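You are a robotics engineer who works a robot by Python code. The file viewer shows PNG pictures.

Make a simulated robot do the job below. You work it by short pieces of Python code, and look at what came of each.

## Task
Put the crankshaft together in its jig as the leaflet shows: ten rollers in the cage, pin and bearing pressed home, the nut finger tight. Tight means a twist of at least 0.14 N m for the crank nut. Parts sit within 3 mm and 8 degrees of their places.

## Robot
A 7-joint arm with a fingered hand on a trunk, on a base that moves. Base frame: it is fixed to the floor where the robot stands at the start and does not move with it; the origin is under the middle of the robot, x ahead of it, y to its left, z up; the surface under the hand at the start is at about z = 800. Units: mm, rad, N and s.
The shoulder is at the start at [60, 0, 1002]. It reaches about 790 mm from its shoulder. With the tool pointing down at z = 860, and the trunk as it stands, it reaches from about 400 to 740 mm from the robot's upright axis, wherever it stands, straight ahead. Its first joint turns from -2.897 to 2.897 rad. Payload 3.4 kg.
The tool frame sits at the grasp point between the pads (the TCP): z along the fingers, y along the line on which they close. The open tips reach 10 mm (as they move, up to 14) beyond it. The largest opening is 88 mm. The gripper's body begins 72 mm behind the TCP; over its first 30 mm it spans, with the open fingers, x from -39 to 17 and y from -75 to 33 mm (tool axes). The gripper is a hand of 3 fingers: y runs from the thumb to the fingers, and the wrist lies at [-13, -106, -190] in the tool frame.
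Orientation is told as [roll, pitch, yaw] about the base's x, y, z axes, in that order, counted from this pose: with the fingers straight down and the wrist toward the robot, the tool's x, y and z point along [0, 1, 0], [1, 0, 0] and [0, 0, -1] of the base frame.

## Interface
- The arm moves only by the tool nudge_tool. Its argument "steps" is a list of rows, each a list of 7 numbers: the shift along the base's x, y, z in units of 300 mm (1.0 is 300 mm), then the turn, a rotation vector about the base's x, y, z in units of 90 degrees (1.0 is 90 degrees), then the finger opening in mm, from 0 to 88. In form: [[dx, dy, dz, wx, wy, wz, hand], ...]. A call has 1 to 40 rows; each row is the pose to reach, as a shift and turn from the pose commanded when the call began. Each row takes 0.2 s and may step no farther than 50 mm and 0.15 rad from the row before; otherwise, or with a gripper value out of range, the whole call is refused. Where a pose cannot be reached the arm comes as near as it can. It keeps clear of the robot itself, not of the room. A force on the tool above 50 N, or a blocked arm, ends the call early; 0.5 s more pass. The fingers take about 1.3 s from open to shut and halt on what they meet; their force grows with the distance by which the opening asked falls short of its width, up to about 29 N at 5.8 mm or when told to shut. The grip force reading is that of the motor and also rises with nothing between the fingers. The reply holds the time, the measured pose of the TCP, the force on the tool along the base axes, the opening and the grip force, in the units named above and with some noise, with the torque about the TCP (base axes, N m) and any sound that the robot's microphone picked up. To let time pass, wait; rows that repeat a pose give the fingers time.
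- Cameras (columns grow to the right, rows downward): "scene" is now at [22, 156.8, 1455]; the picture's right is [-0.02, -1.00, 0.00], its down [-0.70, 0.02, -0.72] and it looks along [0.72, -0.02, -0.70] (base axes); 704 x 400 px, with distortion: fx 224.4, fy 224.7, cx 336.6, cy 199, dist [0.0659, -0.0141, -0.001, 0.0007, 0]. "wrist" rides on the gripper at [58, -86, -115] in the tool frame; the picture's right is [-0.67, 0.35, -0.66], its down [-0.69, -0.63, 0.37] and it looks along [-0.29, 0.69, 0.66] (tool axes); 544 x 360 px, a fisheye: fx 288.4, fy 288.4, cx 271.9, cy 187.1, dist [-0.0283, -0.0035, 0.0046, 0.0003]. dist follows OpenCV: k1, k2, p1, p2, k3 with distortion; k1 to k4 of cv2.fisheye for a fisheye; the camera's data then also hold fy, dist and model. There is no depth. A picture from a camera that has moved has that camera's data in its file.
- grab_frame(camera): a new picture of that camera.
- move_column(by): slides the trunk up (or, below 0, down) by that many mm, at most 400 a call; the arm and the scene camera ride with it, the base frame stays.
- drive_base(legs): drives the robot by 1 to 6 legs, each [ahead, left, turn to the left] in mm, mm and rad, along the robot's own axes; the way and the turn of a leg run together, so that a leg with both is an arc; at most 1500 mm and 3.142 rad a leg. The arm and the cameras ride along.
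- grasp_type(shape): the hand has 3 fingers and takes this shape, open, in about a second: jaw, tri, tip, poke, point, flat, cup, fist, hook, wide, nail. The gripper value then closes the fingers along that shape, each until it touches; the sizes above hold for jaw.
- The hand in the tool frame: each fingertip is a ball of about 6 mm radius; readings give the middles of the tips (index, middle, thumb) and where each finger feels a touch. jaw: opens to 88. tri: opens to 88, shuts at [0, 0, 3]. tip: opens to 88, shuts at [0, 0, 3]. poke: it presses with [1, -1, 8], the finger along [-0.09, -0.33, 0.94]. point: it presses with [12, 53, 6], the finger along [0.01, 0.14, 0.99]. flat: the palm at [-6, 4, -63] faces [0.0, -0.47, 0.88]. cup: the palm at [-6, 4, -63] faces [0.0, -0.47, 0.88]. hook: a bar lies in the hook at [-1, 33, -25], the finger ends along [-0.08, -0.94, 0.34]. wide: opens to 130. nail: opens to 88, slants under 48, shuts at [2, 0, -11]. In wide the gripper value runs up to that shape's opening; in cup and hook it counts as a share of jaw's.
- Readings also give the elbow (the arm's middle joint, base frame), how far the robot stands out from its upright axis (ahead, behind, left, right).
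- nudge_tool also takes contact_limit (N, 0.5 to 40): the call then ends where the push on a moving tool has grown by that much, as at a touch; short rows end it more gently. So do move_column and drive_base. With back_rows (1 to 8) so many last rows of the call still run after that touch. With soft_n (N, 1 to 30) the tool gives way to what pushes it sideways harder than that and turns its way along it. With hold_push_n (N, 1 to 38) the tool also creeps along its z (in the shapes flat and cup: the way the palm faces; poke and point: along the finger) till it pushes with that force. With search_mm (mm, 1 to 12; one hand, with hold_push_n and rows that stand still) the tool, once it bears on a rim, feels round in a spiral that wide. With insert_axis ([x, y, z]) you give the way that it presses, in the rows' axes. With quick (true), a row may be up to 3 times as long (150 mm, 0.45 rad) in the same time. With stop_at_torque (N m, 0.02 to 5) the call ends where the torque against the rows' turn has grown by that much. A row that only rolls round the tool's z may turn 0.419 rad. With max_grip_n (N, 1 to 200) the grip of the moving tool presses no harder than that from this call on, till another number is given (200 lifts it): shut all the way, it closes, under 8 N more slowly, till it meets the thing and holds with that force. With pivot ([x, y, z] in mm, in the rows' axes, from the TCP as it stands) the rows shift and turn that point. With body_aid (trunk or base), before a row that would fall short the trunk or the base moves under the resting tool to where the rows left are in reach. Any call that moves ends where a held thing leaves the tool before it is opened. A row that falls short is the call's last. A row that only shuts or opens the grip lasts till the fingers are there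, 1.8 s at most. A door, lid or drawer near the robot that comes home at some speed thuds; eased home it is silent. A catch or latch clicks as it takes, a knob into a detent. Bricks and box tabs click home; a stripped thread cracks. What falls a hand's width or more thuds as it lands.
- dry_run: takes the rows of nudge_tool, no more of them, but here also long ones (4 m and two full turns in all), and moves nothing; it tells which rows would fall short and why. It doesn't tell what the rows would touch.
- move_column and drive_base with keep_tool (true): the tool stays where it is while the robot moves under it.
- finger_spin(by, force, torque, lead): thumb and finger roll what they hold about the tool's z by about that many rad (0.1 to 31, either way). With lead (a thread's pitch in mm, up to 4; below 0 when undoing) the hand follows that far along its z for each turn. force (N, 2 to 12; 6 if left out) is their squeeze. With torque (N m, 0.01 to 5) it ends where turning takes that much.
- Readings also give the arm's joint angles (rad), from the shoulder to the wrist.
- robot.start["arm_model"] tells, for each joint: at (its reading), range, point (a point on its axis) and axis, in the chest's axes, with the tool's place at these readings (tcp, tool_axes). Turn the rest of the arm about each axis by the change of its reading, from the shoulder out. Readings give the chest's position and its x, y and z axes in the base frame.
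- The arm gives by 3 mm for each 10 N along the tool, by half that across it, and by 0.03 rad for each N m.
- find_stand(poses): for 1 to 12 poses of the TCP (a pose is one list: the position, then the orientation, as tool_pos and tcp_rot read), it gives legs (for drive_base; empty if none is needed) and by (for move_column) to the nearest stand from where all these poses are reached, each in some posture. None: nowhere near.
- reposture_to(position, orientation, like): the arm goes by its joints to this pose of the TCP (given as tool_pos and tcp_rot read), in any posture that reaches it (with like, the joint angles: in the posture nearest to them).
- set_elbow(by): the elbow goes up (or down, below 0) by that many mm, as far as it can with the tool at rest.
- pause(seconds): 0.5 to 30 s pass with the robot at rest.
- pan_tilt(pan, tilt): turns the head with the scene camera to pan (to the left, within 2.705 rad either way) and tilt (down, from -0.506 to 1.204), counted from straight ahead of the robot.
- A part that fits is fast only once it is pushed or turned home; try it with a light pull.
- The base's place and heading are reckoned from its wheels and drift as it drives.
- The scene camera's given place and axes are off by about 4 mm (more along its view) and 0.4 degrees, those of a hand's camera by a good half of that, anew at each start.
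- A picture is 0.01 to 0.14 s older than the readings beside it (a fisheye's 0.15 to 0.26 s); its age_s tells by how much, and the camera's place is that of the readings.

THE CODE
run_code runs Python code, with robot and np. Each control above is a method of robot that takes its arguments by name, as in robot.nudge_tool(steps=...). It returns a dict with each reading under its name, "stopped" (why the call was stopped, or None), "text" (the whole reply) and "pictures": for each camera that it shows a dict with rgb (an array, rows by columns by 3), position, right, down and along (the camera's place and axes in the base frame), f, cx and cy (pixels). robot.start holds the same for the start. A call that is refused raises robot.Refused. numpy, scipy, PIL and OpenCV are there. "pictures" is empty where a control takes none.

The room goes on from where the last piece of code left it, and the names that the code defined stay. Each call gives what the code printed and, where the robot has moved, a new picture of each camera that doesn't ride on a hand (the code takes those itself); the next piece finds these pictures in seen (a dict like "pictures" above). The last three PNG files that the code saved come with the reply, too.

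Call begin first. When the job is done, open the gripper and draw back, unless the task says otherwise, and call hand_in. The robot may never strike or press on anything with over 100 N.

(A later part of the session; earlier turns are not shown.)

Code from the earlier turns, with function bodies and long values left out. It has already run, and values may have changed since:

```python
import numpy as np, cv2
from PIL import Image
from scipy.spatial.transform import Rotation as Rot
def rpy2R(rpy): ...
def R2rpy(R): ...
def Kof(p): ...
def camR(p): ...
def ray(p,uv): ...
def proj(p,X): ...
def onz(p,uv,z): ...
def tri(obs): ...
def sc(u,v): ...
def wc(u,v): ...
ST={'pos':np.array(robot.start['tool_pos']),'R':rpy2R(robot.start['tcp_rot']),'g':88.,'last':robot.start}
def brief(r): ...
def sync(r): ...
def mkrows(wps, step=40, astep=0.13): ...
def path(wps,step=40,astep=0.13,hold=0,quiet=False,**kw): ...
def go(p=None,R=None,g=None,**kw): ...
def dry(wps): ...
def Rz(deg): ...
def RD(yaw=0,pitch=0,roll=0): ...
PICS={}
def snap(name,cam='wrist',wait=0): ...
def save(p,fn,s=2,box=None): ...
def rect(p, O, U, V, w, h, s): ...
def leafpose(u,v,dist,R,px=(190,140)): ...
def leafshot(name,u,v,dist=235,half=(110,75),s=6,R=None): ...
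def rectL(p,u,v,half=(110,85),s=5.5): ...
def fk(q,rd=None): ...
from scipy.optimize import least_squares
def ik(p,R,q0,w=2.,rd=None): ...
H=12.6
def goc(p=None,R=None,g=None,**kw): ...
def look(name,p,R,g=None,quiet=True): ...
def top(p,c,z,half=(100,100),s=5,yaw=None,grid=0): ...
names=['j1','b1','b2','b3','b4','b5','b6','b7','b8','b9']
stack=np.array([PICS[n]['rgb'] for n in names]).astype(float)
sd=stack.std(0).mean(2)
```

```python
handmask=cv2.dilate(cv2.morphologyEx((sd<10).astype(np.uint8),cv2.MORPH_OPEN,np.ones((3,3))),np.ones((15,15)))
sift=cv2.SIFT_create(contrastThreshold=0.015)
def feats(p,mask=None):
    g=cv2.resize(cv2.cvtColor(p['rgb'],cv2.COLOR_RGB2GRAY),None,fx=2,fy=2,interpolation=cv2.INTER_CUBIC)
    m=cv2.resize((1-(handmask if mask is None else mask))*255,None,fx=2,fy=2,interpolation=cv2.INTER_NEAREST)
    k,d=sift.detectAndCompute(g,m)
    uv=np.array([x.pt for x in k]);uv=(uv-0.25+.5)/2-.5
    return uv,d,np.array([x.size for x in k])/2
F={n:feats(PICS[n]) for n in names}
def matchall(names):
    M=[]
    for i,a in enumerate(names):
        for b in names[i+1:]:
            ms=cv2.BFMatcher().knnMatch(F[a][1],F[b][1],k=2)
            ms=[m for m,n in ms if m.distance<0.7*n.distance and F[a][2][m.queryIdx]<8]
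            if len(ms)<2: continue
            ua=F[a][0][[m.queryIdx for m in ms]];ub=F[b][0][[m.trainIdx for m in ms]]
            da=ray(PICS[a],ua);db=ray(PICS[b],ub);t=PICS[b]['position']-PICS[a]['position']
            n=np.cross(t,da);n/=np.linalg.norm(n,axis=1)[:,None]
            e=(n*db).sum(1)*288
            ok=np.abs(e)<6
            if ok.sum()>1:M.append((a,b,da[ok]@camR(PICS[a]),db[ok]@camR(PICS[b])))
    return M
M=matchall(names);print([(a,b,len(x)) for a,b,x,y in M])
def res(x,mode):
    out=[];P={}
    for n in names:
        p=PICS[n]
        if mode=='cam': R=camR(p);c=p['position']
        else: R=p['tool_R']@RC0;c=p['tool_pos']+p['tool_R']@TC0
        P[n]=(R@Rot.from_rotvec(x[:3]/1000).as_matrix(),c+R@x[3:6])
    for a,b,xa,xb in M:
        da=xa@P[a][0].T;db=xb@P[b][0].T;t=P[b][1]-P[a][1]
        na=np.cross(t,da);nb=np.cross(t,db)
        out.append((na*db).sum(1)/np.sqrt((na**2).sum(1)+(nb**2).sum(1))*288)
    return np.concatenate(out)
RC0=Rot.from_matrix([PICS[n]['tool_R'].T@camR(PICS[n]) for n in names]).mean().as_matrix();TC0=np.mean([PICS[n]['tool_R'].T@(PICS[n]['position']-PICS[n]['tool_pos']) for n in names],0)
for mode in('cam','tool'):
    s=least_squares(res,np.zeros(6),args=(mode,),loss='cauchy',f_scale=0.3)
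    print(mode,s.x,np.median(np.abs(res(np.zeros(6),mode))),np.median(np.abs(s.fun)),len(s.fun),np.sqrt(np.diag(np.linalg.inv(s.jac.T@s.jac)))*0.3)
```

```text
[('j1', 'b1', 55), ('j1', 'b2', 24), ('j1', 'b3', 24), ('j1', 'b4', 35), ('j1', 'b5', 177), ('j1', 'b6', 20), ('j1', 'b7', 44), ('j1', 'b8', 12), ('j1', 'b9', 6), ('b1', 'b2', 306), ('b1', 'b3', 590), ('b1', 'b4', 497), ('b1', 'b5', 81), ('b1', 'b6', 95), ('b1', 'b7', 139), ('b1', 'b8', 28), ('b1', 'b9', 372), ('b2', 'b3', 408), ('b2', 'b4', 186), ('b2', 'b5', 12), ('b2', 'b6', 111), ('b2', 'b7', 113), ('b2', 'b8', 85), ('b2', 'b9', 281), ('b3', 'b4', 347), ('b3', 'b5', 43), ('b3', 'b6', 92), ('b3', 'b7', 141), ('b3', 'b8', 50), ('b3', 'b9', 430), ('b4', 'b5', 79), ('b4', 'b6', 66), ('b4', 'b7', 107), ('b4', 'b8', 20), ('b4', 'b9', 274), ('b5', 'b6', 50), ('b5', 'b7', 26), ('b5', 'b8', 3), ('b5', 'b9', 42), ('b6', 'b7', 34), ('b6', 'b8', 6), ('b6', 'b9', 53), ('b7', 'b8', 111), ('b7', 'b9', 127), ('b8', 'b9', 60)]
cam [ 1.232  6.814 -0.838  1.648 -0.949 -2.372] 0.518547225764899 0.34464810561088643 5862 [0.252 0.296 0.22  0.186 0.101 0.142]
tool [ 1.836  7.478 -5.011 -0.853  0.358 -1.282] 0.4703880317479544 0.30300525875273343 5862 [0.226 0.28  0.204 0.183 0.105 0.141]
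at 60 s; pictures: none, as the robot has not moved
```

```python
def poses(x,mode):
    P={}
    for i,n in enumerate(names):
        p=PICS[n]
        if mode=='cam': R=camR(p);c=p['position']
        else: R=p['tool_R']@RC0;c=p['tool_pos']+p['tool_R']@TC0
        e=x[6+6*i:12+6*i]
        P[n]=(Rot.from_rotvec(e[:3]/1000).as_matrix()@R@Rot.from_rotvec(x[:3]/1000).as_matrix(),c+R@x[3:6]+e[3:])
    return P
def res2(x,mode):
    out=[];P=poses(x,mode)
    for a,b,xa,xb in M:
        da=xa@P[a][0].T;db=xb@P[b][0].T;t=P[b][1]-P[a][1]
        na=np.cross(t,da);nb=np.cross(t,db)
        e=(na*db).sum(1)/np.sqrt((na**2).sum(1)+(nb**2).sum(1))*288
        out.append(np.sign(e)*np.sqrt(np.log1p((e/0.3)**2)))
    return np.r_[np.concatenate(out),(x[6:].reshape(-1,6)/[3,3,3,1,1,1]).ravel()]
for mode in('cam','tool'):
    s=least_squares(res2,np.zeros(6+6*len(names)),args=(mode,))
    e=0.3*np.sqrt(np.expm1(s.fun[:5862]**2))
    print(mode,s.x[:6],np.median(e),(s.fun[5862:]**2).sum());print(s.x[6:].reshape(-1,6))
    globals()['X_'+mode]=s.x
```

```text
cam [ 0.941  4.016  3.054  1.992  0.154 -1.415] 0.11010344974605077 16.18314664471769
[[ 1.537 -2.691  1.136 -0.759 -0.394 -1.794]
 [ 0.067  0.266 -1.159 -0.159  0.06   0.771]
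 [ 0.171  1.929  1.217 -0.24  -0.874 -0.147]
 [-0.63   0.956 -0.597  0.789  0.029  0.349]
 [-1.404  0.436 -0.623  0.598 -0.589  0.16 ]
 [ 1.086 -0.15  -0.37  -0.482  1.061 -1.395]
 [ 0.052 -0.776  0.3    0.04  -0.026  0.385]
 [ 0.669  0.398 -0.392 -0.119  0.82   0.628]
 [-0.906  1.162 -1.666  0.231 -0.162  0.325]
 [ 2.104  0.172  1.545  0.102  0.075  0.717]]
tool [ 1.299  3.945  2.938 -0.17   1.642  0.382] 0.11005628112352309 17.210314682009866
[[ 0.793 -4.239  0.788 -0.592 -1.024 -1.571]
 [-0.456  0.903 -0.779  0.151  0.34  -0.165]
 [ 0.679  0.716  1.127  0.339 -1.257 -0.291]
 [-0.109  0.672 -0.512  0.374  0.006  0.759]
 [ 0.085 -0.013 -0.898 -0.865 -0.428  0.229]
 [ 2.61  -1.09  -0.542 -0.436 -0.085  0.404]
 [-1.536 -0.472  0.204 -0.396  1.277 -0.236]
 [ 0.046  2.144 -0.5    0.858  0.281  0.011]
 [ 0.229  0.526 -0.012  0.435  0.525 -0.215]
 [ 0.823  1.301  0.815  0.132  0.364  1.076]]
at 60 s; pictures: none, as the robot has not moved
```

```python
def corr(p):
    # corrected camera from readings (mean of both models)
    R=camR(p);Ra=R@Rot.from_rotvec(X_cam[:3]/1000).as_matrix();ca=p['position']+R@X_cam[3:6]
    R=p['tool_R']@RC0;Rb=R@Rot.from_rotvec(X_tool[:3]/1000).as_matrix();cb=p['tool_pos']+p['tool_R']@TC0+R@X_tool[3:6]
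    return withpose(p,Rot.from_matrix([Ra,Rb]).mean().as_matrix(),(ca+cb)/2)
def withpose(p,R,c):
    q=dict(p);q['position']=np.array(c);q['right'],q['down'],q['along']=R.T;return q
RCT=RC0@Rot.from_rotvec(X_tool[:3]/1000).as_matrix();TCT=TC0+RC0@X_tool[3:6];print(TCT)
def toolof(q):
    R=camR(q)@RCT.T;return q['position']-R@TCT,R
PP=poses(X_tool,'tool');C={n:withpose(PICS[n],*PP[n]) for n in names}
def buildmap(names,C,F):
    par={}
    def find(a):
        while par.setdefault(a,a)!=a:a=par[a]
        return a
    for i,a in enumerate(names):
        for b in names[i+1:]:
            ms=cv2.BFMatcher().knnMatch(F[a][1],F[b][1],k=2)
            ms=[m for m,n in ms if m.distance<0.75*n.distance and F[a][2][m.queryIdx]<10]
            if len(ms)<2: continue
            ua=F[a][0][[m.queryIdx for m in ms]];ub=F[b][0][[m.trainIdx for m in ms]]
            da=ray(C[a],ua);db=ray(C[b],ub);t=C[b]['position']-C[a]['position']
            n=np.cross(t,da);n/=np.linalg.norm(n,axis=1)[:,None]
            for m,e in zip(ms,(n*db).sum(1)*288):
                if abs(e)<0.7: par[find((a,m.queryIdx))]=find((b,m.trainIdx))
    T={}
    for k in list(par):T.setdefault(find(k),[]).append(k)
    X=[];D=[]
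    for t in T.values():
        if len(t)<2:continue
        obs=[(C[n],F[n][0][i]) for n,i in t]
        ds=np.array([ray(*o) for o in obs])
        if (ds@ds.T).min()>np.cos(np.radians(8)):continue
        x,e=tri(obs)
        if np.abs(e).max()<0.7 and x[2]>795 and np.linalg.norm(x-obs[0][0]['position'])<700:
            for n,i in t:X.append(x);D.append(F[n][1][i])
    return np.array(X),np.array(D)
MAP=buildmap(names,C,F);print(len(MAP[0]),len(np.unique(MAP[0],axis=0)))
def localize(p,MAP,mask=None,verbose=False,rad=5):
    q=corr(p);uv,d,sz=feats(p,mask if mask is not None else np.zeros((360,544),np.uint8))
    pr=proj(q,MAP[0])
    from scipy.spatial import cKDTree
    kd=cKDTree(pr);A=[];B=[]
    for i,l in enumerate(kd.query_ball_point(uv,rad)):
        if not l:continue
        dd=np.linalg.norm(MAP[1][l]-d[i],axis=1);j=np.argmin(dd)
        if dd[j]<230:A.append(uv[i]);B.append(MAP[0][l[j]])
    A=np.array(A);B=np.array(B);R=camR(q);c=q['position']
    def mk(x):return withpose(q,Rot.from_rotvec(x[:3]/1000).as_matrix()@R,c+x[3:])
    def f(x):return np.r_[(proj(mk(x),B)-A).ravel(),x[:3]/2*0.25,x[3:]/1*0.25]
    s=least_squares(f,np.zeros(6),loss='soft_l1',f_scale=0.5);s=least_squares(f,s.x,loss='cauchy',f_scale=0.3)
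    if verbose:print('loc',len(A),s.x,np.median(np.abs(s.fun)))
    return mk(s.x)
import time
base=np.array([540,110,930.])
for d in [(0,0,0),(1,0,0),(2,0,0),(2,1,0),(2,2,0),(0,0,0),(0,0,-1),(0,0,-5),(-10,0,0),(0,0,0),(0,10,0),(0,0,0),(0,0,20),(0,0,0)]:
    p=look('t',base+d,RD(H));t0=time.time();q=localize(p,MAP);tp,tR=toolof(q)
    print(d,'read',p['tool_pos']-base-d,'cam',toolof(p)[0]-base-d,'vis',tp-base-d,Rot.from_matrix(tR@RD(H).T).as_rotvec()*1000,Rot.from_matrix(p['tool_R']@RD(H).T).as_rotvec()*1000)
```

```text
[  56.695  -85.996 -112.552]
4115 1316
(0, 0, 0) read [-0.6 -0.3 -2.1] cam [ 0.902  1.203 -1.71 ] vis [-0.355 -0.338 -0.855] [-1.021  2.033  0.203] [ 0.758  1.194 -0.912]
(1, 0, 0) read [ 0.  -0.6 -2.1] cam [ 1.207  1.014 -0.277] vis [-0.618 -0.034 -1.032] [-0.626  2.706  0.394] [ 0.758  1.194 -0.912]
(2, 0, 0) read [-1.6 -0.2 -0.2] cam [1.26  1.239 0.62 ] vis [-0.917  0.264 -0.317] [-0.649  2.479  0.216] [ 0.758  1.194 -0.912]
(2, 1, 0) read [ 0.3 -0.7 -0.9] cam [ 0.328  1.798 -0.489] vis [-0.2   -0.461 -0.527] [-0.554  2.455  0.346] [ 0.758  1.194 -0.912]
(2, 2, 0) read [ 0.2  1.  -1.9] cam [ 1.38   2.102 -1.484] vis [-0.274  0.905 -0.786] [-0.633  2.548  0.311] [ 0.758  1.194 -0.912]
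(0, 0, 0) read [-0.5  0.9 -1.7] cam [ 0.254  3.463 -1.295] vis [-0.338  1.526 -0.97 ] [-0.6    2.664  0.368] [ 0.758  1.194 -0.912]
(0, 0, -1) read [-0.5  0.9 -0.7] cam [ 0.239  3.463 -0.309] vis [-0.331  1.554 -0.058] [-0.571  2.375  0.347] [ 0.758  1.194 -0.912]
(0, 0, -5) read [-0.1  0.7  0.5] cam [0.828 2.495 0.41 ] vis [-0.705  0.781  0.418] [-0.639  2.805  0.396] [ 0.758  1.194 -0.912]
(-10, 0, 0) read [-1.   0.1  0.1] cam [-0.942  2.04   0.112] vis [-1.472  0.09  -0.241] [-0.974  2.397  0.294] [ 0.758  1.194 -0.912]
(0, 0, 0) read [-1.2  1.  -1.2] cam [-0.112  1.818  0.228] vis [-1.149  0.423 -0.886] [-0.77   2.701  0.189] [ 0.758  1.194 -0.912]
(0, 10, 0) read [-0.3 -1.4 -1.1] cam [-0.152  2.603 -0.768] vis [-1.368  0.365 -0.378] [-0.67   2.392  0.41 ] [ 0.758  1.194 -0.912]
(0, 0, 0) read [0.1 0.  0.1] cam [0.355 1.583 0.589] vis [-0.493  1.09   0.815] [-0.519  2.628  0.351] [ 0.758  1.194 -0.912]
(0, 0, 20) read [1.  2.3 0.1] cam [0.188 3.87  0.042] vis [ 0.188  1.52  -0.452] [-0.359  2.488  0.729] [ 0.758  1.194 -0.912]
(0, 0, 0) read [-0.5  1.6 -0.6] cam [ 0.863  4.4   -2.3  ] vis [-0.484  1.848 -1.123] [-0.479  2.851  0.094] [ 0.758  1.194 -0.912]
at 75 s; pictures: scene
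```

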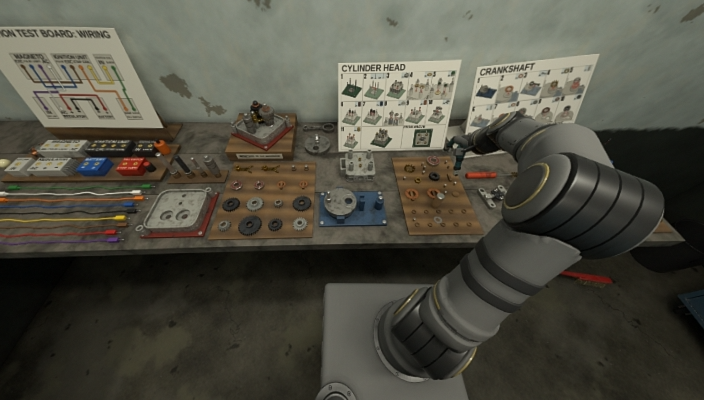

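```python
ims=[]
def shape(s):
    r=robot.grasp_type(shape=s);ST['last']=r;ST['g']=130. if s=='wide' else 88.;return r
goc([470,250,960],RD(H),quiet=True)
for sh in('tip','nail'):
    r=shape(sh);print(sh,r['finger_gap'],r['fingertips'],r['tool_pos'])
    row=[]
    for g in(46,20,6):
        r=go(g=g,hold=2,quiet=True);ST['last']=r=robot.pause(seconds=0.5);print(g,r['finger_gap'],r['grip_force'],r['fingertips'],r['tool_pos'])
        p=snap(f'{sh}{g}');im=p['rgb'].copy();im=cv2.resize(im[120:330,170:380],None,fx=2.4,fy=2.4,interpolation=cv2.INTER_CUBIC)
        q=withpose(p,RCT,TCT)
        for t in r['fingertips']:
            u=(proj(q,t)-[170,120]+.5)*2.4-.5;cv2.circle(im,tuple(int(x) for x in u),int(6*288/np.linalg.norm(t-TCT)*2.4),(255,0,0),1)
        row.append(im)
    ims.append(np.hstack(row))
Image.fromarray(np.vstack(ims)).save('w1.png')
```

```text
tip 86.1 [[0.3, 48.3, 2.2], [-8.8, -3.4, -36.0], [-0.5, -50.6, 0.3]] [471.1, 253.1, 959.2]
46 45.4 0.0 [[0.1, 29.5, 2.7], [-7.9, -3.0, -38.8], [-0.5, -29.7, 3.6]] [471.1, 253.1, 959.2]
20 20.4 0.1 [[-0.5, 14.5, 2.8], [-7.9, -3.0, -38.8], [0.2, -16.5, 1.8]] [471.1, 253.1, 959.2]
6 5.4 0.1 [[0.6, 9.3, 2.7], [-7.0, -3.4, -40.4], [-0.7, -10.3, 2.2]] [471.1, 253.1, 959.2]
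nail 77.6 [[-0.4, 47.9, 1.8], [-7.0, -3.4, -40.4], [-0.4, -49.6, 2.0]] [471.1, 253.1, 959.2]
46 44.8 0.0 [[-0.5, 28.9, -11.2], [-6.1, -2.9, -39.0], [0.0, -29.4, -11.5]] [471.1, 253.1, 959.2]
20 20.6 0.1 [[1.5, 16.8, -11.1], [-6.7, -3.3, -39.9], [2.2, -17.1, -11.2]] [471.1, 253.1, 959.2]
6 5.9 0.1 [[2.8, 9.0, -9.3], [-6.7, -3.3, -39.9], [2.2, -10.1, -12.8]] [471.1, 253.1, 959.2]
at 92 s; pictures: scene, w1.png
```

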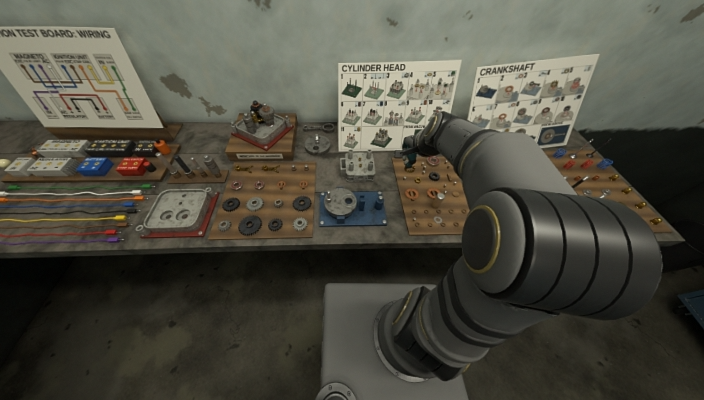

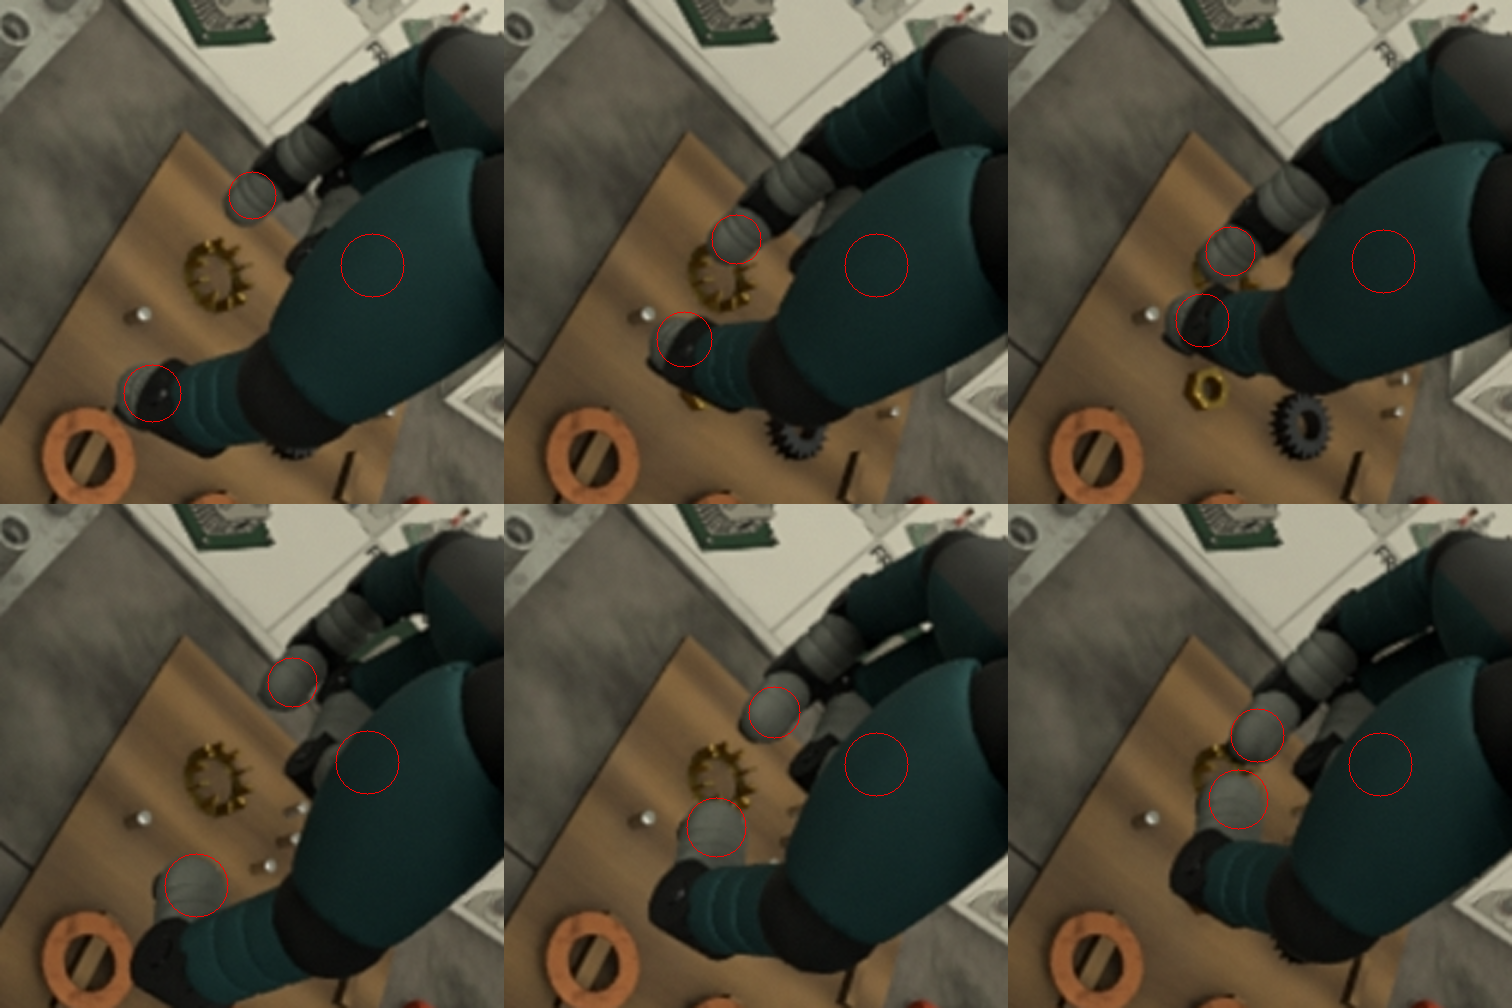

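```python
p=seen['scene'];print(p['position'])
r=dry([([400,300,1200],RD(H+30,-20),None),([230,400,1400],RD(H+80,0),None)])
r=dry([([400,300,1200],RD(H+30,-20),None),([200,400,1400],RD(H+80,-60),None)])
```

```text
[ -29.7  350.1 1440.8]
would fall short: row 2 (row 2: joint 6 at its end (1 is at the shoulder); short by 70.0 mm and 0.244 rad; the last pose is in reach with the trunk moved by 100.0 mm; with body_aid the robot looks for a place from which the rows are in reach)
fingertips at the last pose, as now bent (base frame): [[226.0, 409.0, 1410.0], [237.0, 398.0, 1440.0], [228.0, 390.0, 1412.0]]
every row is in reach
fingertips at the last pose, as now bent (base frame): [[197.0, 396.0, 1412.0], [208.0, 365.0, 1417.0], [198.0, 385.0, 1397.0]]
at 92 s; pictures: scene
```

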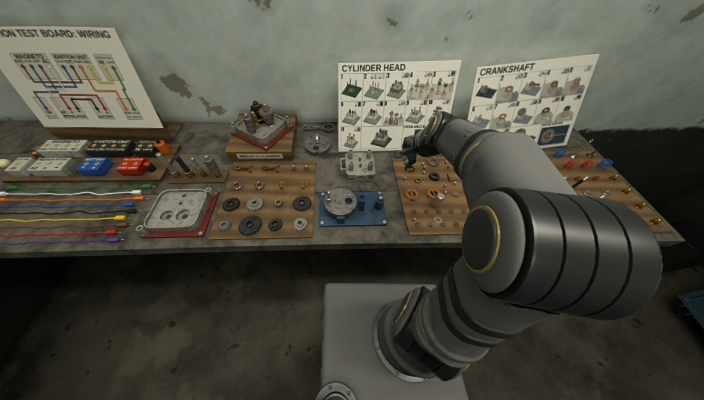

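```python
QHOME=list(ST['last']['joint angles'])
r=path([([400,300,1200],RD(H+30,-20),None),([200,400,1400],RD(H+80,-60),None)])
r=goc([130,385,1420],RD(H+90,-60))
r=robot.pan_tilt(pan=0,tilt=0.1)
def side(g):
    r=go(g=g,hold=2,quiet=True);ST['last']=r=robot.pause(seconds=0.5);p=snap('tmp','scene')
    R=rpy2R(r['tcp_rot']);print(g,r['finger_gap'],r['fingertips'])
    im=rect(p,np.array(r['tool_pos'])+R@[0,-55,-60],R@[0,1,0],R@[0,0,1],110,80,4.5)
    for t in r['fingertips']:cv2.circle(im,(int((t[1]+55)*4.5),int((t[2]+60)*4.5)),27,(255,0,0),1)
    return im
a=[side(g) for g in(46,20,6)]
shape('tip');b=[side(g) for g in(46,20,6)]
shape('tri');c=[side(g) for g in(80,46,20)]
Image.fromarray(np.vstack([np.hstack(a),np.hstack(b),np.hstack(c)])).save('w1.png')
```

```text
stopped=None | clock=96.1 | tool_pos=[200.1, 401.9, 1400.1] | tcp_rot=[0.001, -1.047, 1.615] | ft_force=[0.3, 1.1, -0.4] | ft_torque=[-0.01, -0.03, 0.0] | finger_gap=6.0 | grip_force=0.1 {"joints allow a turn about the tool's z of": [0.175, -0.873]}
stopped=None | clock=97.1 | tool_pos=[125.9, 382.5, 1419.9] | tcp_rot=[0.002, -1.046, 1.786] | ft_force=[0.7, -0.7, 0.2] | ft_torque=[0.0, 0.0, -0.02] | finger_gap=6.0 | grip_force=0.2 {"joints allow a turn about the tool's z of": [0.0, -0.873]}
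46 45.3 [[-0.1, 29.3, -11.3], [-6.7, -3.3, -39.9], [-0.2, -30.0, -10.4]]
20 19.7 [[2.2, 16.6, -10.0], [-6.7, -3.3, -39.9], [2.4, -15.9, -12.0]]
6 6.4 [[2.5, 9.1, -10.2], [-6.7, -2.7, -38.4], [1.9, -9.3, -11.5]]
46 45.2 [[0.8, 28.9, 4.1], [-7.5, -2.9, -39.5], [0.3, -30.0, 2.7]]
20 17.7 [[-0.2, 16.0, 3.4], [-8.3, -3.1, -39.7], [0.1, -17.3, 3.0]]
6 4.8 [[0.6, 8.0, 2.9], [-7.9, -3.0, -40.4], [0.1, -10.4, 2.8]]
80 81.0 [[7.3, 44.2, 3.3], [-7.1, 45.7, 3.1], [0.2, -46.6, 1.5]]
46 45.2 [[7.2, 29.0, 3.3], [-7.8, 28.8, 3.5], [0.2, -29.2, 3.5]]
20 18.7 [[8.3, 16.2, 3.4], [-7.1, 15.4, 3.3], [0.2, -17.2, 2.8]]
at 119 s; pictures: scene, w1.png
```

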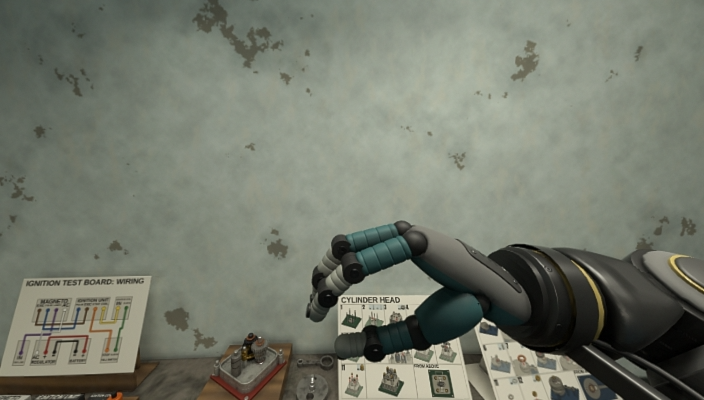

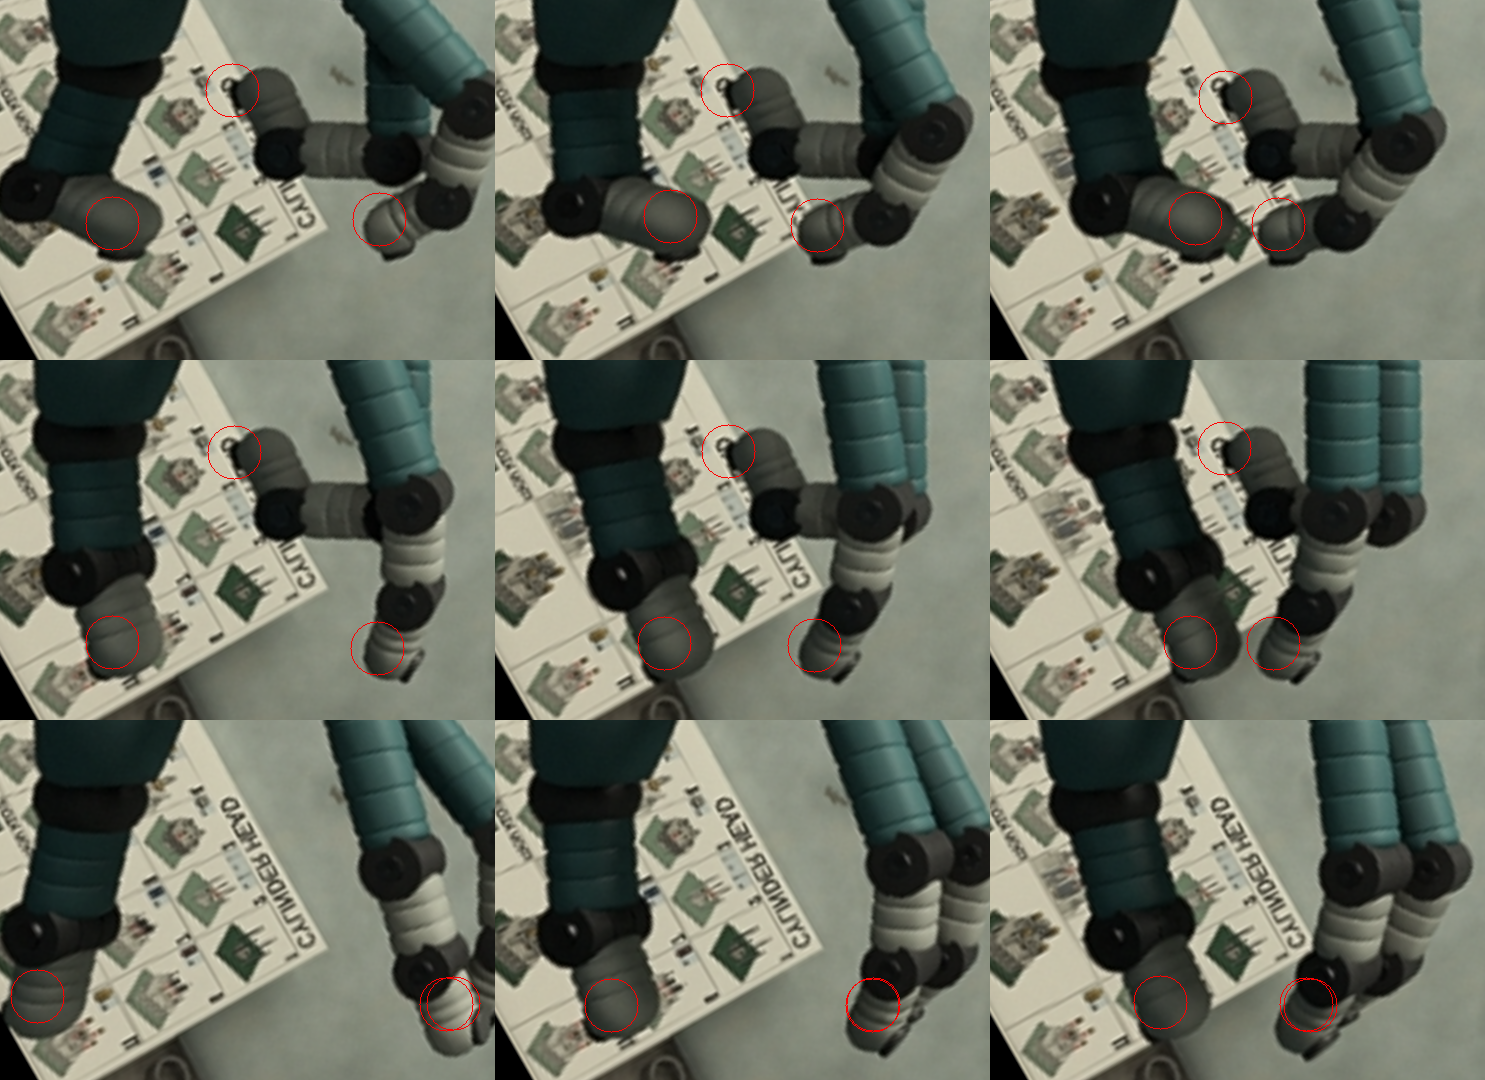

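```python
r=path([([200,400,1400],RD(H+80,-60),None),([400,300,1200],RD(H+30,-20),None),([470,250,1000],RD(H),None)])
r=robot.pan_tilt(pan=0,tilt=0.95)
shape('tip');go(g=20,quiet=True)
print(ST['last']['joint angles'])
look('j2',[430,340,950],RD(H))
look('j3',[440,310,930],RD(H+45))
look('j4',[400,400,950],RD(H-45))
look('j5',[440,370,940],RD(H+90))
look('j6',[430,370,950],RD(H,25))
look('j7',[390,300,930],RD(H))
print(ST['last']['joint angles'])
Image.fromarray(np.vstack([np.hstack([PICS[a]['rgb'],PICS[b]['rgb']]) for a,b in(('j2','j3'),('j4','j5'),('j6','j7'))])).save('w1.png')
Image.fromarray(top(corr(PICS['j6']),[415,385],840,(120,80),6)).save('w2.png')
save(PICS['j7'],'w3.png',4,(0,0,330,260))
```

```text
stopped=None | clock=123.4 | tool_pos=[470.6, 249.3, 1001.1] | tcp_rot=[0.002, -0.003, 0.219] | ft_force=[-0.2, 0.0, -0.2] | ft_torque=[0.02, -0.01, -0.02] | finger_gap=18.7 | grip_force=0.1 {"joints allow a turn about the tool's z of": [2.443, -2.269]}
[0.635, -0.079, 0.428, 1.986, 0.281, 0.604, -0.384]
[0.115, -0.244, 0.127, 2.398, 0.073, 0.346, -0.047]
at 145 s; pictures: scene, w1.png, w2.png, w3.png
```

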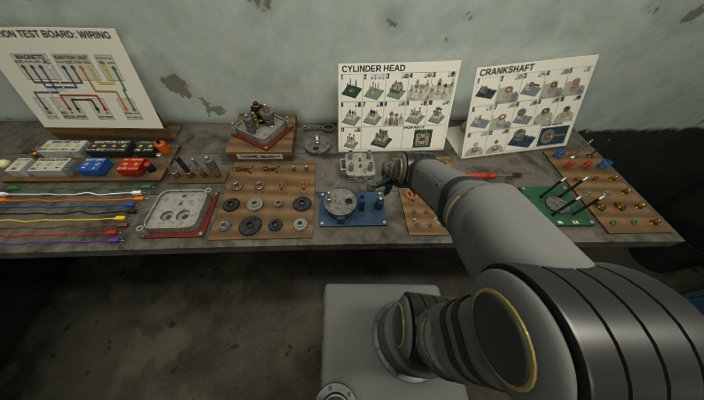

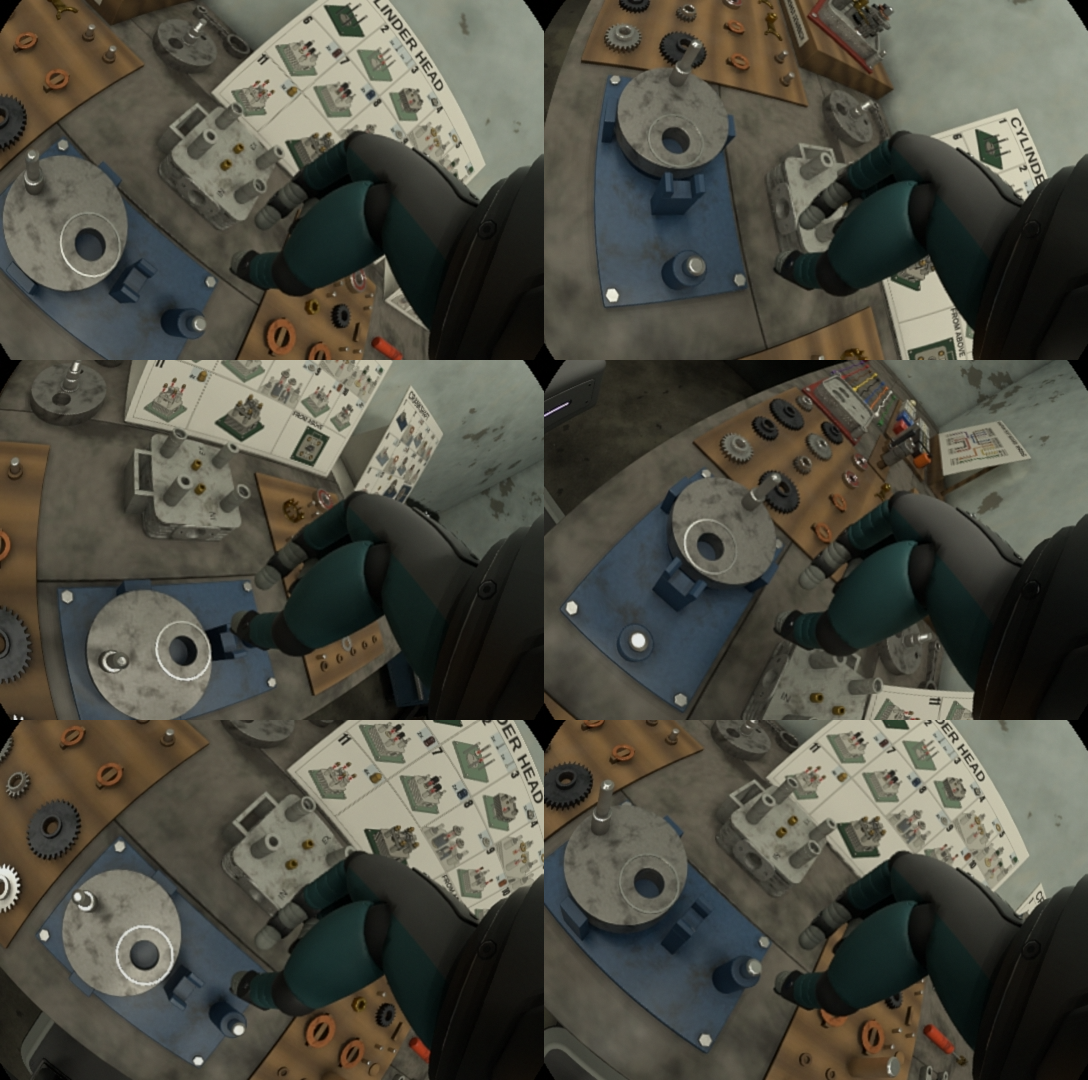

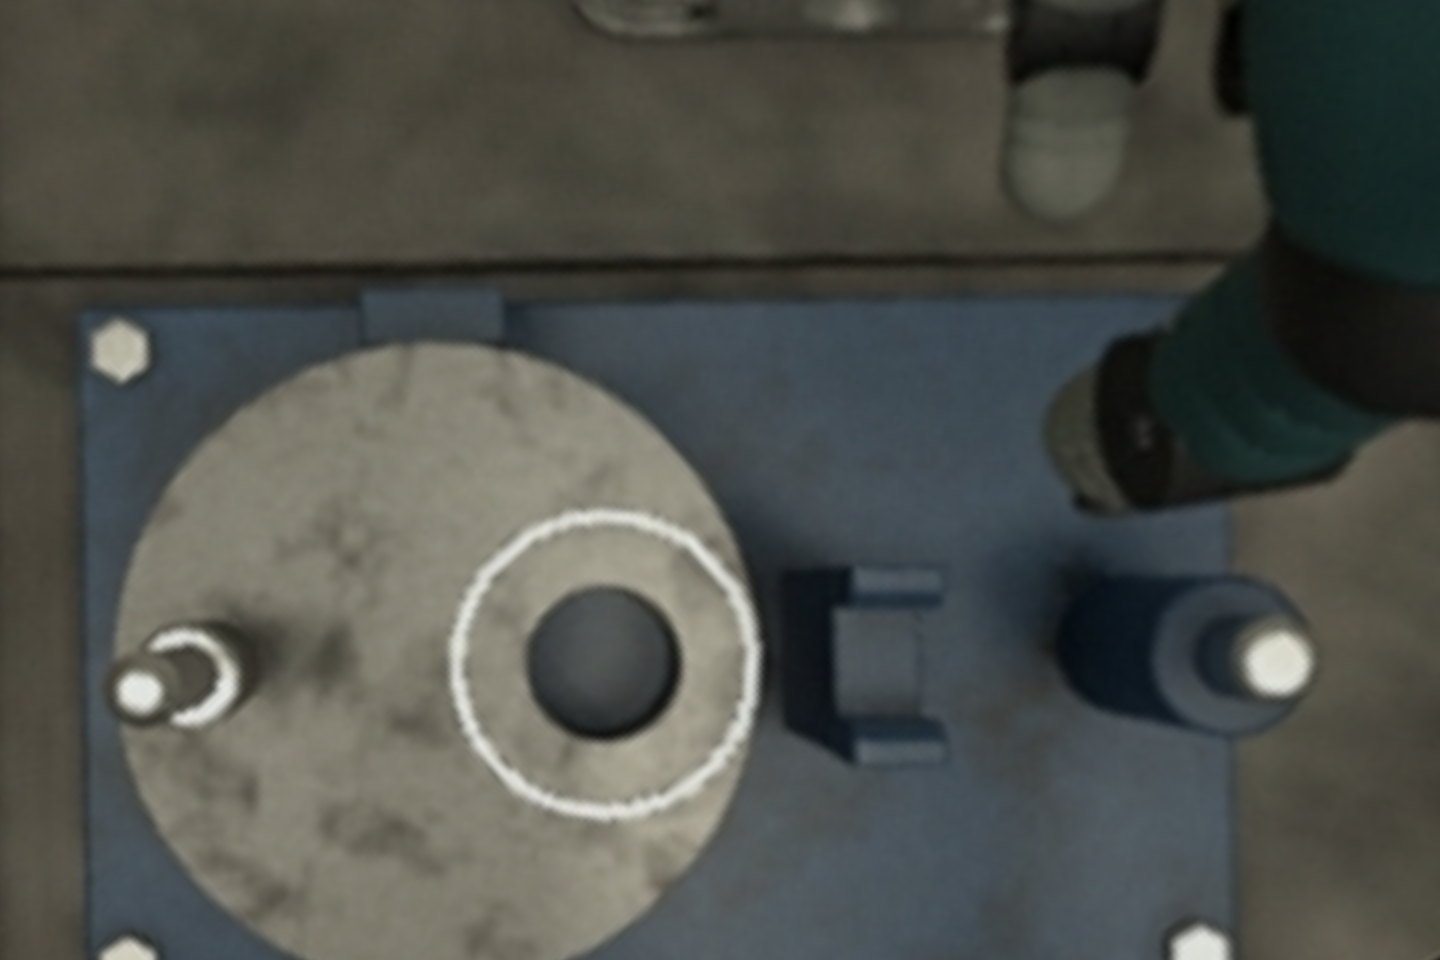

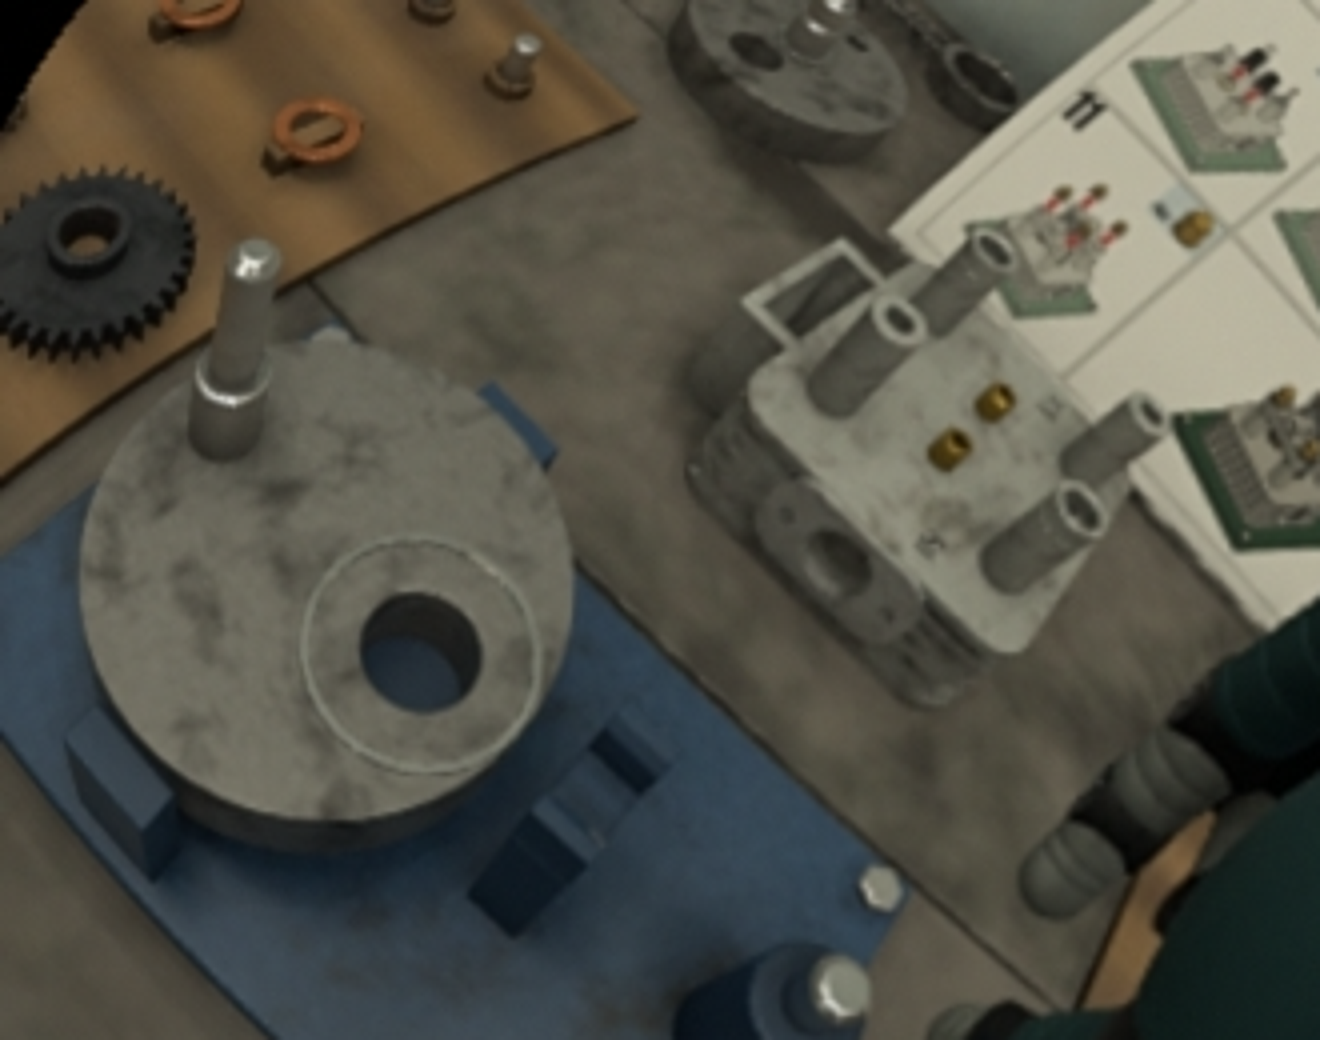

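```python
jn=['j2','j3','j4','j5','j6','j7']
sd2=np.array([PICS[n]['rgb'] for n in jn]).astype(float).std(0).mean(2)
mask2=cv2.dilate(cv2.morphologyEx((sd2<7).astype(np.uint8),cv2.MORPH_OPEN,np.ones((5,5))),np.ones((15,15)))
for n in jn:F[n]=feats(PICS[n],mask2)
names=['j1','b1','b2','b3','b4','b5','b6','b7','b8','b9']+jn
M=matchall(names);nM=sum(len(m[2]) for m in M);print(nM)
t0=time.time()
for mode in('cam','tool'):
    x0=np.zeros(6+6*len(names));x0[:66]=globals()['X_'+mode][:66]
    s=least_squares(res2,x0,args=(mode,),max_nfev=30)
    e=0.3*np.sqrt(np.expm1(s.fun[:nM]**2))
    print(mode,s.x[:6],np.median(e),(s.fun[nM:]**2).sum(),time.time()-t0)
    globals()['X_'+mode]=s.x
print(s.x[6:].reshape(-1,6))
RCT=RC0@Rot.from_rotvec(X_tool[:3]/1000).as_matrix();TCT=TC0+RC0@X_tool[3:6];print(TCT)
PP=poses(X_tool,'tool');C={n:withpose(PICS[n],*PP[n]) for n in names}
MAP=buildmap(names,C,F);print(len(np.unique(MAP[0],axis=0)))
U3=np.unique(MAP[0],axis=0)
sel=U3[(np.hypot(U3[:,0]-400,U3[:,1]-425)<45)];print(np.sort(sel[:,2]))
sel=U3[(np.abs(U3[:,0]-530)<150)&(np.abs(U3[:,1]-130)<100)];print(np.sort(sel[:,2]))
```

```text
12158
cam [0.79  3.884 2.446 0.804 0.835 0.064] 0.11122562591896437 20.57739043002497 33.789401054382324
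tool [ 2.466  3.198  1.829  1.158  1.079 -0.623] 0.11090445211912803 19.029212337313375 58.494345903396606
[[-0.245 -1.324 -0.528 -0.398 -0.768 -0.347]
 [-0.151  0.861 -1.141  0.312  0.535 -0.25 ]
 [ 1.142  1.096  1.481 -0.    -1.199 -0.246]
 [ 0.157  0.518 -0.9    0.316  0.17   0.745]
 [ 0.351 -0.037 -1.224 -0.485 -0.357  0.198]
 [ 2.691 -0.74  -0.752 -0.101 -0.107  0.51 ]
 [-0.437 -0.24   0.104 -0.407  0.969 -0.34 ]
 [ 0.48   1.776 -0.48   0.959 -0.118 -0.131]
 [ 0.763  0.695  0.072  0.312  0.292 -0.14 ]
 [ 0.632  0.491  0.645 -0.606  0.346  0.877]
 [-0.275 -1.534  0.643  0.341  0.01  -0.721]
 [ 1.258  1.098  0.431  0.183  0.679  0.09 ]
 [-0.07  -0.925 -2.426 -0.053 -0.191 -1.06 ]
 [-0.579 -1.477  2.191  0.404 -0.387 -0.032]
 [-0.881 -0.344  0.996  0.427  0.703  0.043]
 [-0.587  0.189  1.19  -1.203 -0.576  0.805]]
[  56.477  -85.876 -114.293]
2451
[848.137 848.731 848.922 849.328 849.426 849.469 849.469 849.625 849.739 849.742 849.755 849.78  849.88  849.886 849.899 849.937 849.994 850.007 850.007 850.065 850.065
 850.072 850.193 850.214 850.227 850.23  850.327 850.347 850.356 850.364 850.367 850.383 850.45  850.49  850.533 850.539 850.544 850.547 850.553 850.558 850.581 850.601
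 850.617 850.62  850.664 850.702 850.745 850.762 850.772 850.865 851.063 851.112 851.219 851.224 851.242 851.741 851.91  856.64  867.471 868.574 981.933]
[795.505 798.458 799.344 799.964 799.979 800.142 800.73  801.244 802.616 803.52  804.721 804.782 805.125 805.143 805.374 805.471 805.601 805.654 805.765 805.927 806.418
 806.545 806.638 806.731 806.732 806.903 806.919 807.135 807.154 807.472 807.49  807.592 807.648 807.841 808.007 808.546 808.836 809.252 809.647 809.662 809.665 809.767
 809.902 809.922 809.941 810.028 810.118 810.175 810.278 810.319 810.453 810.492 810.512 810.598 810.601 810.797 810.927 811.062 811.19  811.271 811.274 811.331 811.372
 811.557 811.563 811.573 811.676 811.762 811.785 811.875 812.485 812.698 812.852 812.976 813.032 813.034 813.064 813.087 813.186 813.429 813.435 813.511 813.531 813.711
 813.734 814.05  814.111 814.157 814.199 814.221 814.275 814.288 814.307 814.355 814.378 814.384 814.411 814.433 814.466 814.493 814.616 814.667 814.705 814.715 814.721
 814.788 814.837 814.857 814.873 814.874 814.904 814.944 814.945 814.998 815.009 815.142 815.146 815.169 815.17  815.208 815.309 815.374 815.415 815.435 815.471 815.498
 815.527 815.572 815.626 815.642 815.806 815.823 815.863 815.997 816.005 816.178 816.195 816.302 816.384 816.384 816.393 816.41  816.445 816.49  816.523 816.641 816.642
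 816.689 816.836 816.838 816.895 817.006 817.095 817.184 817.298 817.38  817.459 817.477 817.481 817.583 817.62  817.623 817.657 817.745 817.749 817.777 817.882 817.924
 818.038 818.405 818.426 818.483 818.844 818.886 819.113 819.229 819.296 819.457 819.555 819.687 820.034 820.338 820.692 823.493 824.264 827.488 828.27  830.851 834.933
 835.103 863.365 864.734]
at 145 s; pictures: none, as the robot has not moved
```

```python
from scipy.ndimage import map_coordinates,gaussian_filter
def chan(p,mode):
    im=p['rgb'].astype(float)
    if mode=='gray':return im.mean(2)
    if mode=='red':return im[...,0]-im[...,1]
    if mode=='rb':return im[...,0]-im[...,2]
    if mode=='blue':return im[...,2]
    if mode=='R':return im[...,0]
    if mode=='yel':return im[...,1]-im[...,2]
def circ(x,th):return np.c_[x[0]+x[3]*np.cos(th),x[1]+x[3]*np.sin(th),np.full(len(th),x[2])]
def edgepts(q,x,pol,mode,w,n=72,arc=None,mask=None,thr=2.0):
    th=np.linspace(0,2*np.pi,n,endpoint=False)
    if arc is not None:
        v=q['position'][:2]-np.array(x[:2]);a0=np.arctan2(v[1],v[0])
        d=np.degrees((th-a0+np.pi)%(2*np.pi)-np.pi)
        th=th[arc(d)]
    uv=proj(q,circ(x,th));tg=proj(q,circ(x,th+0.01))-uv;nr=np.c_[tg[:,1],-tg[:,0]];nr/=np.linalg.norm(nr,axis=1)[:,None]
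    c=proj(q,np.array(x[:3]));nr*=np.sign(((uv-c)*nr).sum(1))[:,None]
    s=np.arange(-w-0.5,w+0.51,0.125);g=gaussian_filter(chan(q,mode),0.6)
    P=uv[:,None]+s[None,:,None]*nr[:,None]
    I=map_coordinates(g,[P[...,1],P[...,0]],order=3,mode='nearest')
    if pol=='ridge':D=I[:,4:-4]-np.minimum(I[:,:1],I[:,-1:])
    else:
        D=I[:,8:]-I[:,:-8];D=np.abs(D) if pol==0 else D*pol
    j=D.argmax(1);ok=(j>0)&(j<D.shape[1]-1)&(D.max(1)>thr)&(uv[:,0]>3)&(uv[:,0]<540)&(uv[:,1]>3)&(uv[:,1]<356)
    if mask is not None:ok&=mask[np.clip(uv[:,1].astype(int),0,359),np.clip(uv[:,0].astype(int),0,543)]==0
    return th[ok],(uv+s[4:-4][j][:,None]*nr)[ok],nr[ok]
def fitc(qs,x0,pol,mode='gray',free=(0,1,2,3),ws=(5,3,2,1.5),arc=None,masks=None,verbose=True,thr=2.0,name=''):
    x=np.array(x0,float);free=list(free)
    for w in ws:
        E=[edgepts(q,x,pol,mode,w,arc=arc,mask=None if masks is None else masks[i],thr=thr) for i,q in enumerate(qs)]
        def f(y):
            z=x.copy();z[free]=y
            return np.concatenate([((proj(q,circ(z,e[0]))-e[1])*e[2]).sum(1) for q,e in zip(qs,E) if len(e[0])])
        s=least_squares(f,x[free],loss='cauchy',f_scale=max(0.3,w/6));x[free]=s.x
    if verbose:print(name,x,'n',len(s.fun),'med',round(float(np.median(np.abs(s.fun))),2))
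    return x
def crop(q,X,circles=(),half=45,s=5,pts=()):
    c=np.round(proj(q,np.array(X[:3],float))).astype(int)
    im=cv2.copyMakeBorder(q['rgb'],300,300,300,300,cv2.BORDER_CONSTANT)
    c=np.clip(c,[-200,-200],[744,560])
    im=cv2.resize(im[c[1]+300-half:c[1]+300+half,c[0]+300-half:c[0]+300+half],None,fx=s,fy=s,interpolation=cv2.INTER_CUBIC)
    for k,x in enumerate(circles):
        u=(proj(q,circ(x,np.linspace(0,2*np.pi,36,endpoint=False)))-c+half+.5)*s-.5
        for a in u:cv2.circle(im,(int(round(a[0])),int(round(a[1]))),1,[(255,0,0),(0,255,0),(0,255,255),(255,0,255),(255,255,0)][k%5],-1)
    for x in pts:
        a=(proj(q,np.array(x,float))-c+half+.5)*s-.5;cv2.drawMarker(im,(int(round(a[0])),int(round(a[1]))),(255,0,255),cv2.MARKER_CROSS,9,1)
    return im
def sheet(ims,fn,nc=3):
    ims=list(ims)
    while len(ims)%nc:ims.append(np.zeros_like(ims[0]))
    Image.fromarray(np.vstack([np.hstack(ims[i:i+nc]) for i in range(0,len(ims),nc)])).save(fn)
JQ=[C[n] for n in jn];JM=[mask2]*6
h0=onz(C['j6'],(145,235),850);print(h0)
HOLE=fitc(JQ,[*h0,11],1,masks=JM,name='hole')
RIM=fitc(JQ,[*HOLE[:2],851,23.5],'ridge',masks=JM,name='rim')
w0=onz(C['j6'],(121,213),850)
WEB=fitc(JQ,[*w0,50],-1,masks=JM,name='web',mode='R',arc=lambda d:abs(d)>100)
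print('peg',tri([(C['j6'],(238,309)),(C['j2'],(198,324)),(C['j3'],(695-544,266)),(C['j5'],(638-544,640-360)),(C['j7'],(210,247.5))]))
print('post',tri([(C['j6'],(80,178)),(C['j2'],(31,157)),(C['j3'],(695-544,44)),(C['j4'],(121,301)),(C['j7'],(63.5,63.5))]))
sheet([crop(q,HOLE,[HOLE,RIM,WEB],half=60,s=4) for q in JQ],'w1.png')
```

```text
[381.257 397.332 850.   ]
hole [380.615 397.966 849.88   12.364] n 432 med 0.12
rim [380.68  397.974 851.734  23.474] n 432 med 0.13
web [374.413 424.072 850.514  51.337] n 167 med 0.13
peg (array([403.732, 300.767, 863.571]), [array([-0.2, -0.1]), array([ 1. , -0.3]), array([-0.3, -0.8]), array([-0.6,  0.4]), array([-0.4,  0.2])])
post (array([365.854, 458.125, 897.936]), [array([-2.2, -0.5]), array([ 0.7, -1.3]), array([0.7, 0.1]), array([ 1.2, -0.6]), array([-0.5,  2.1])])
at 145 s; pictures: w1.png
```

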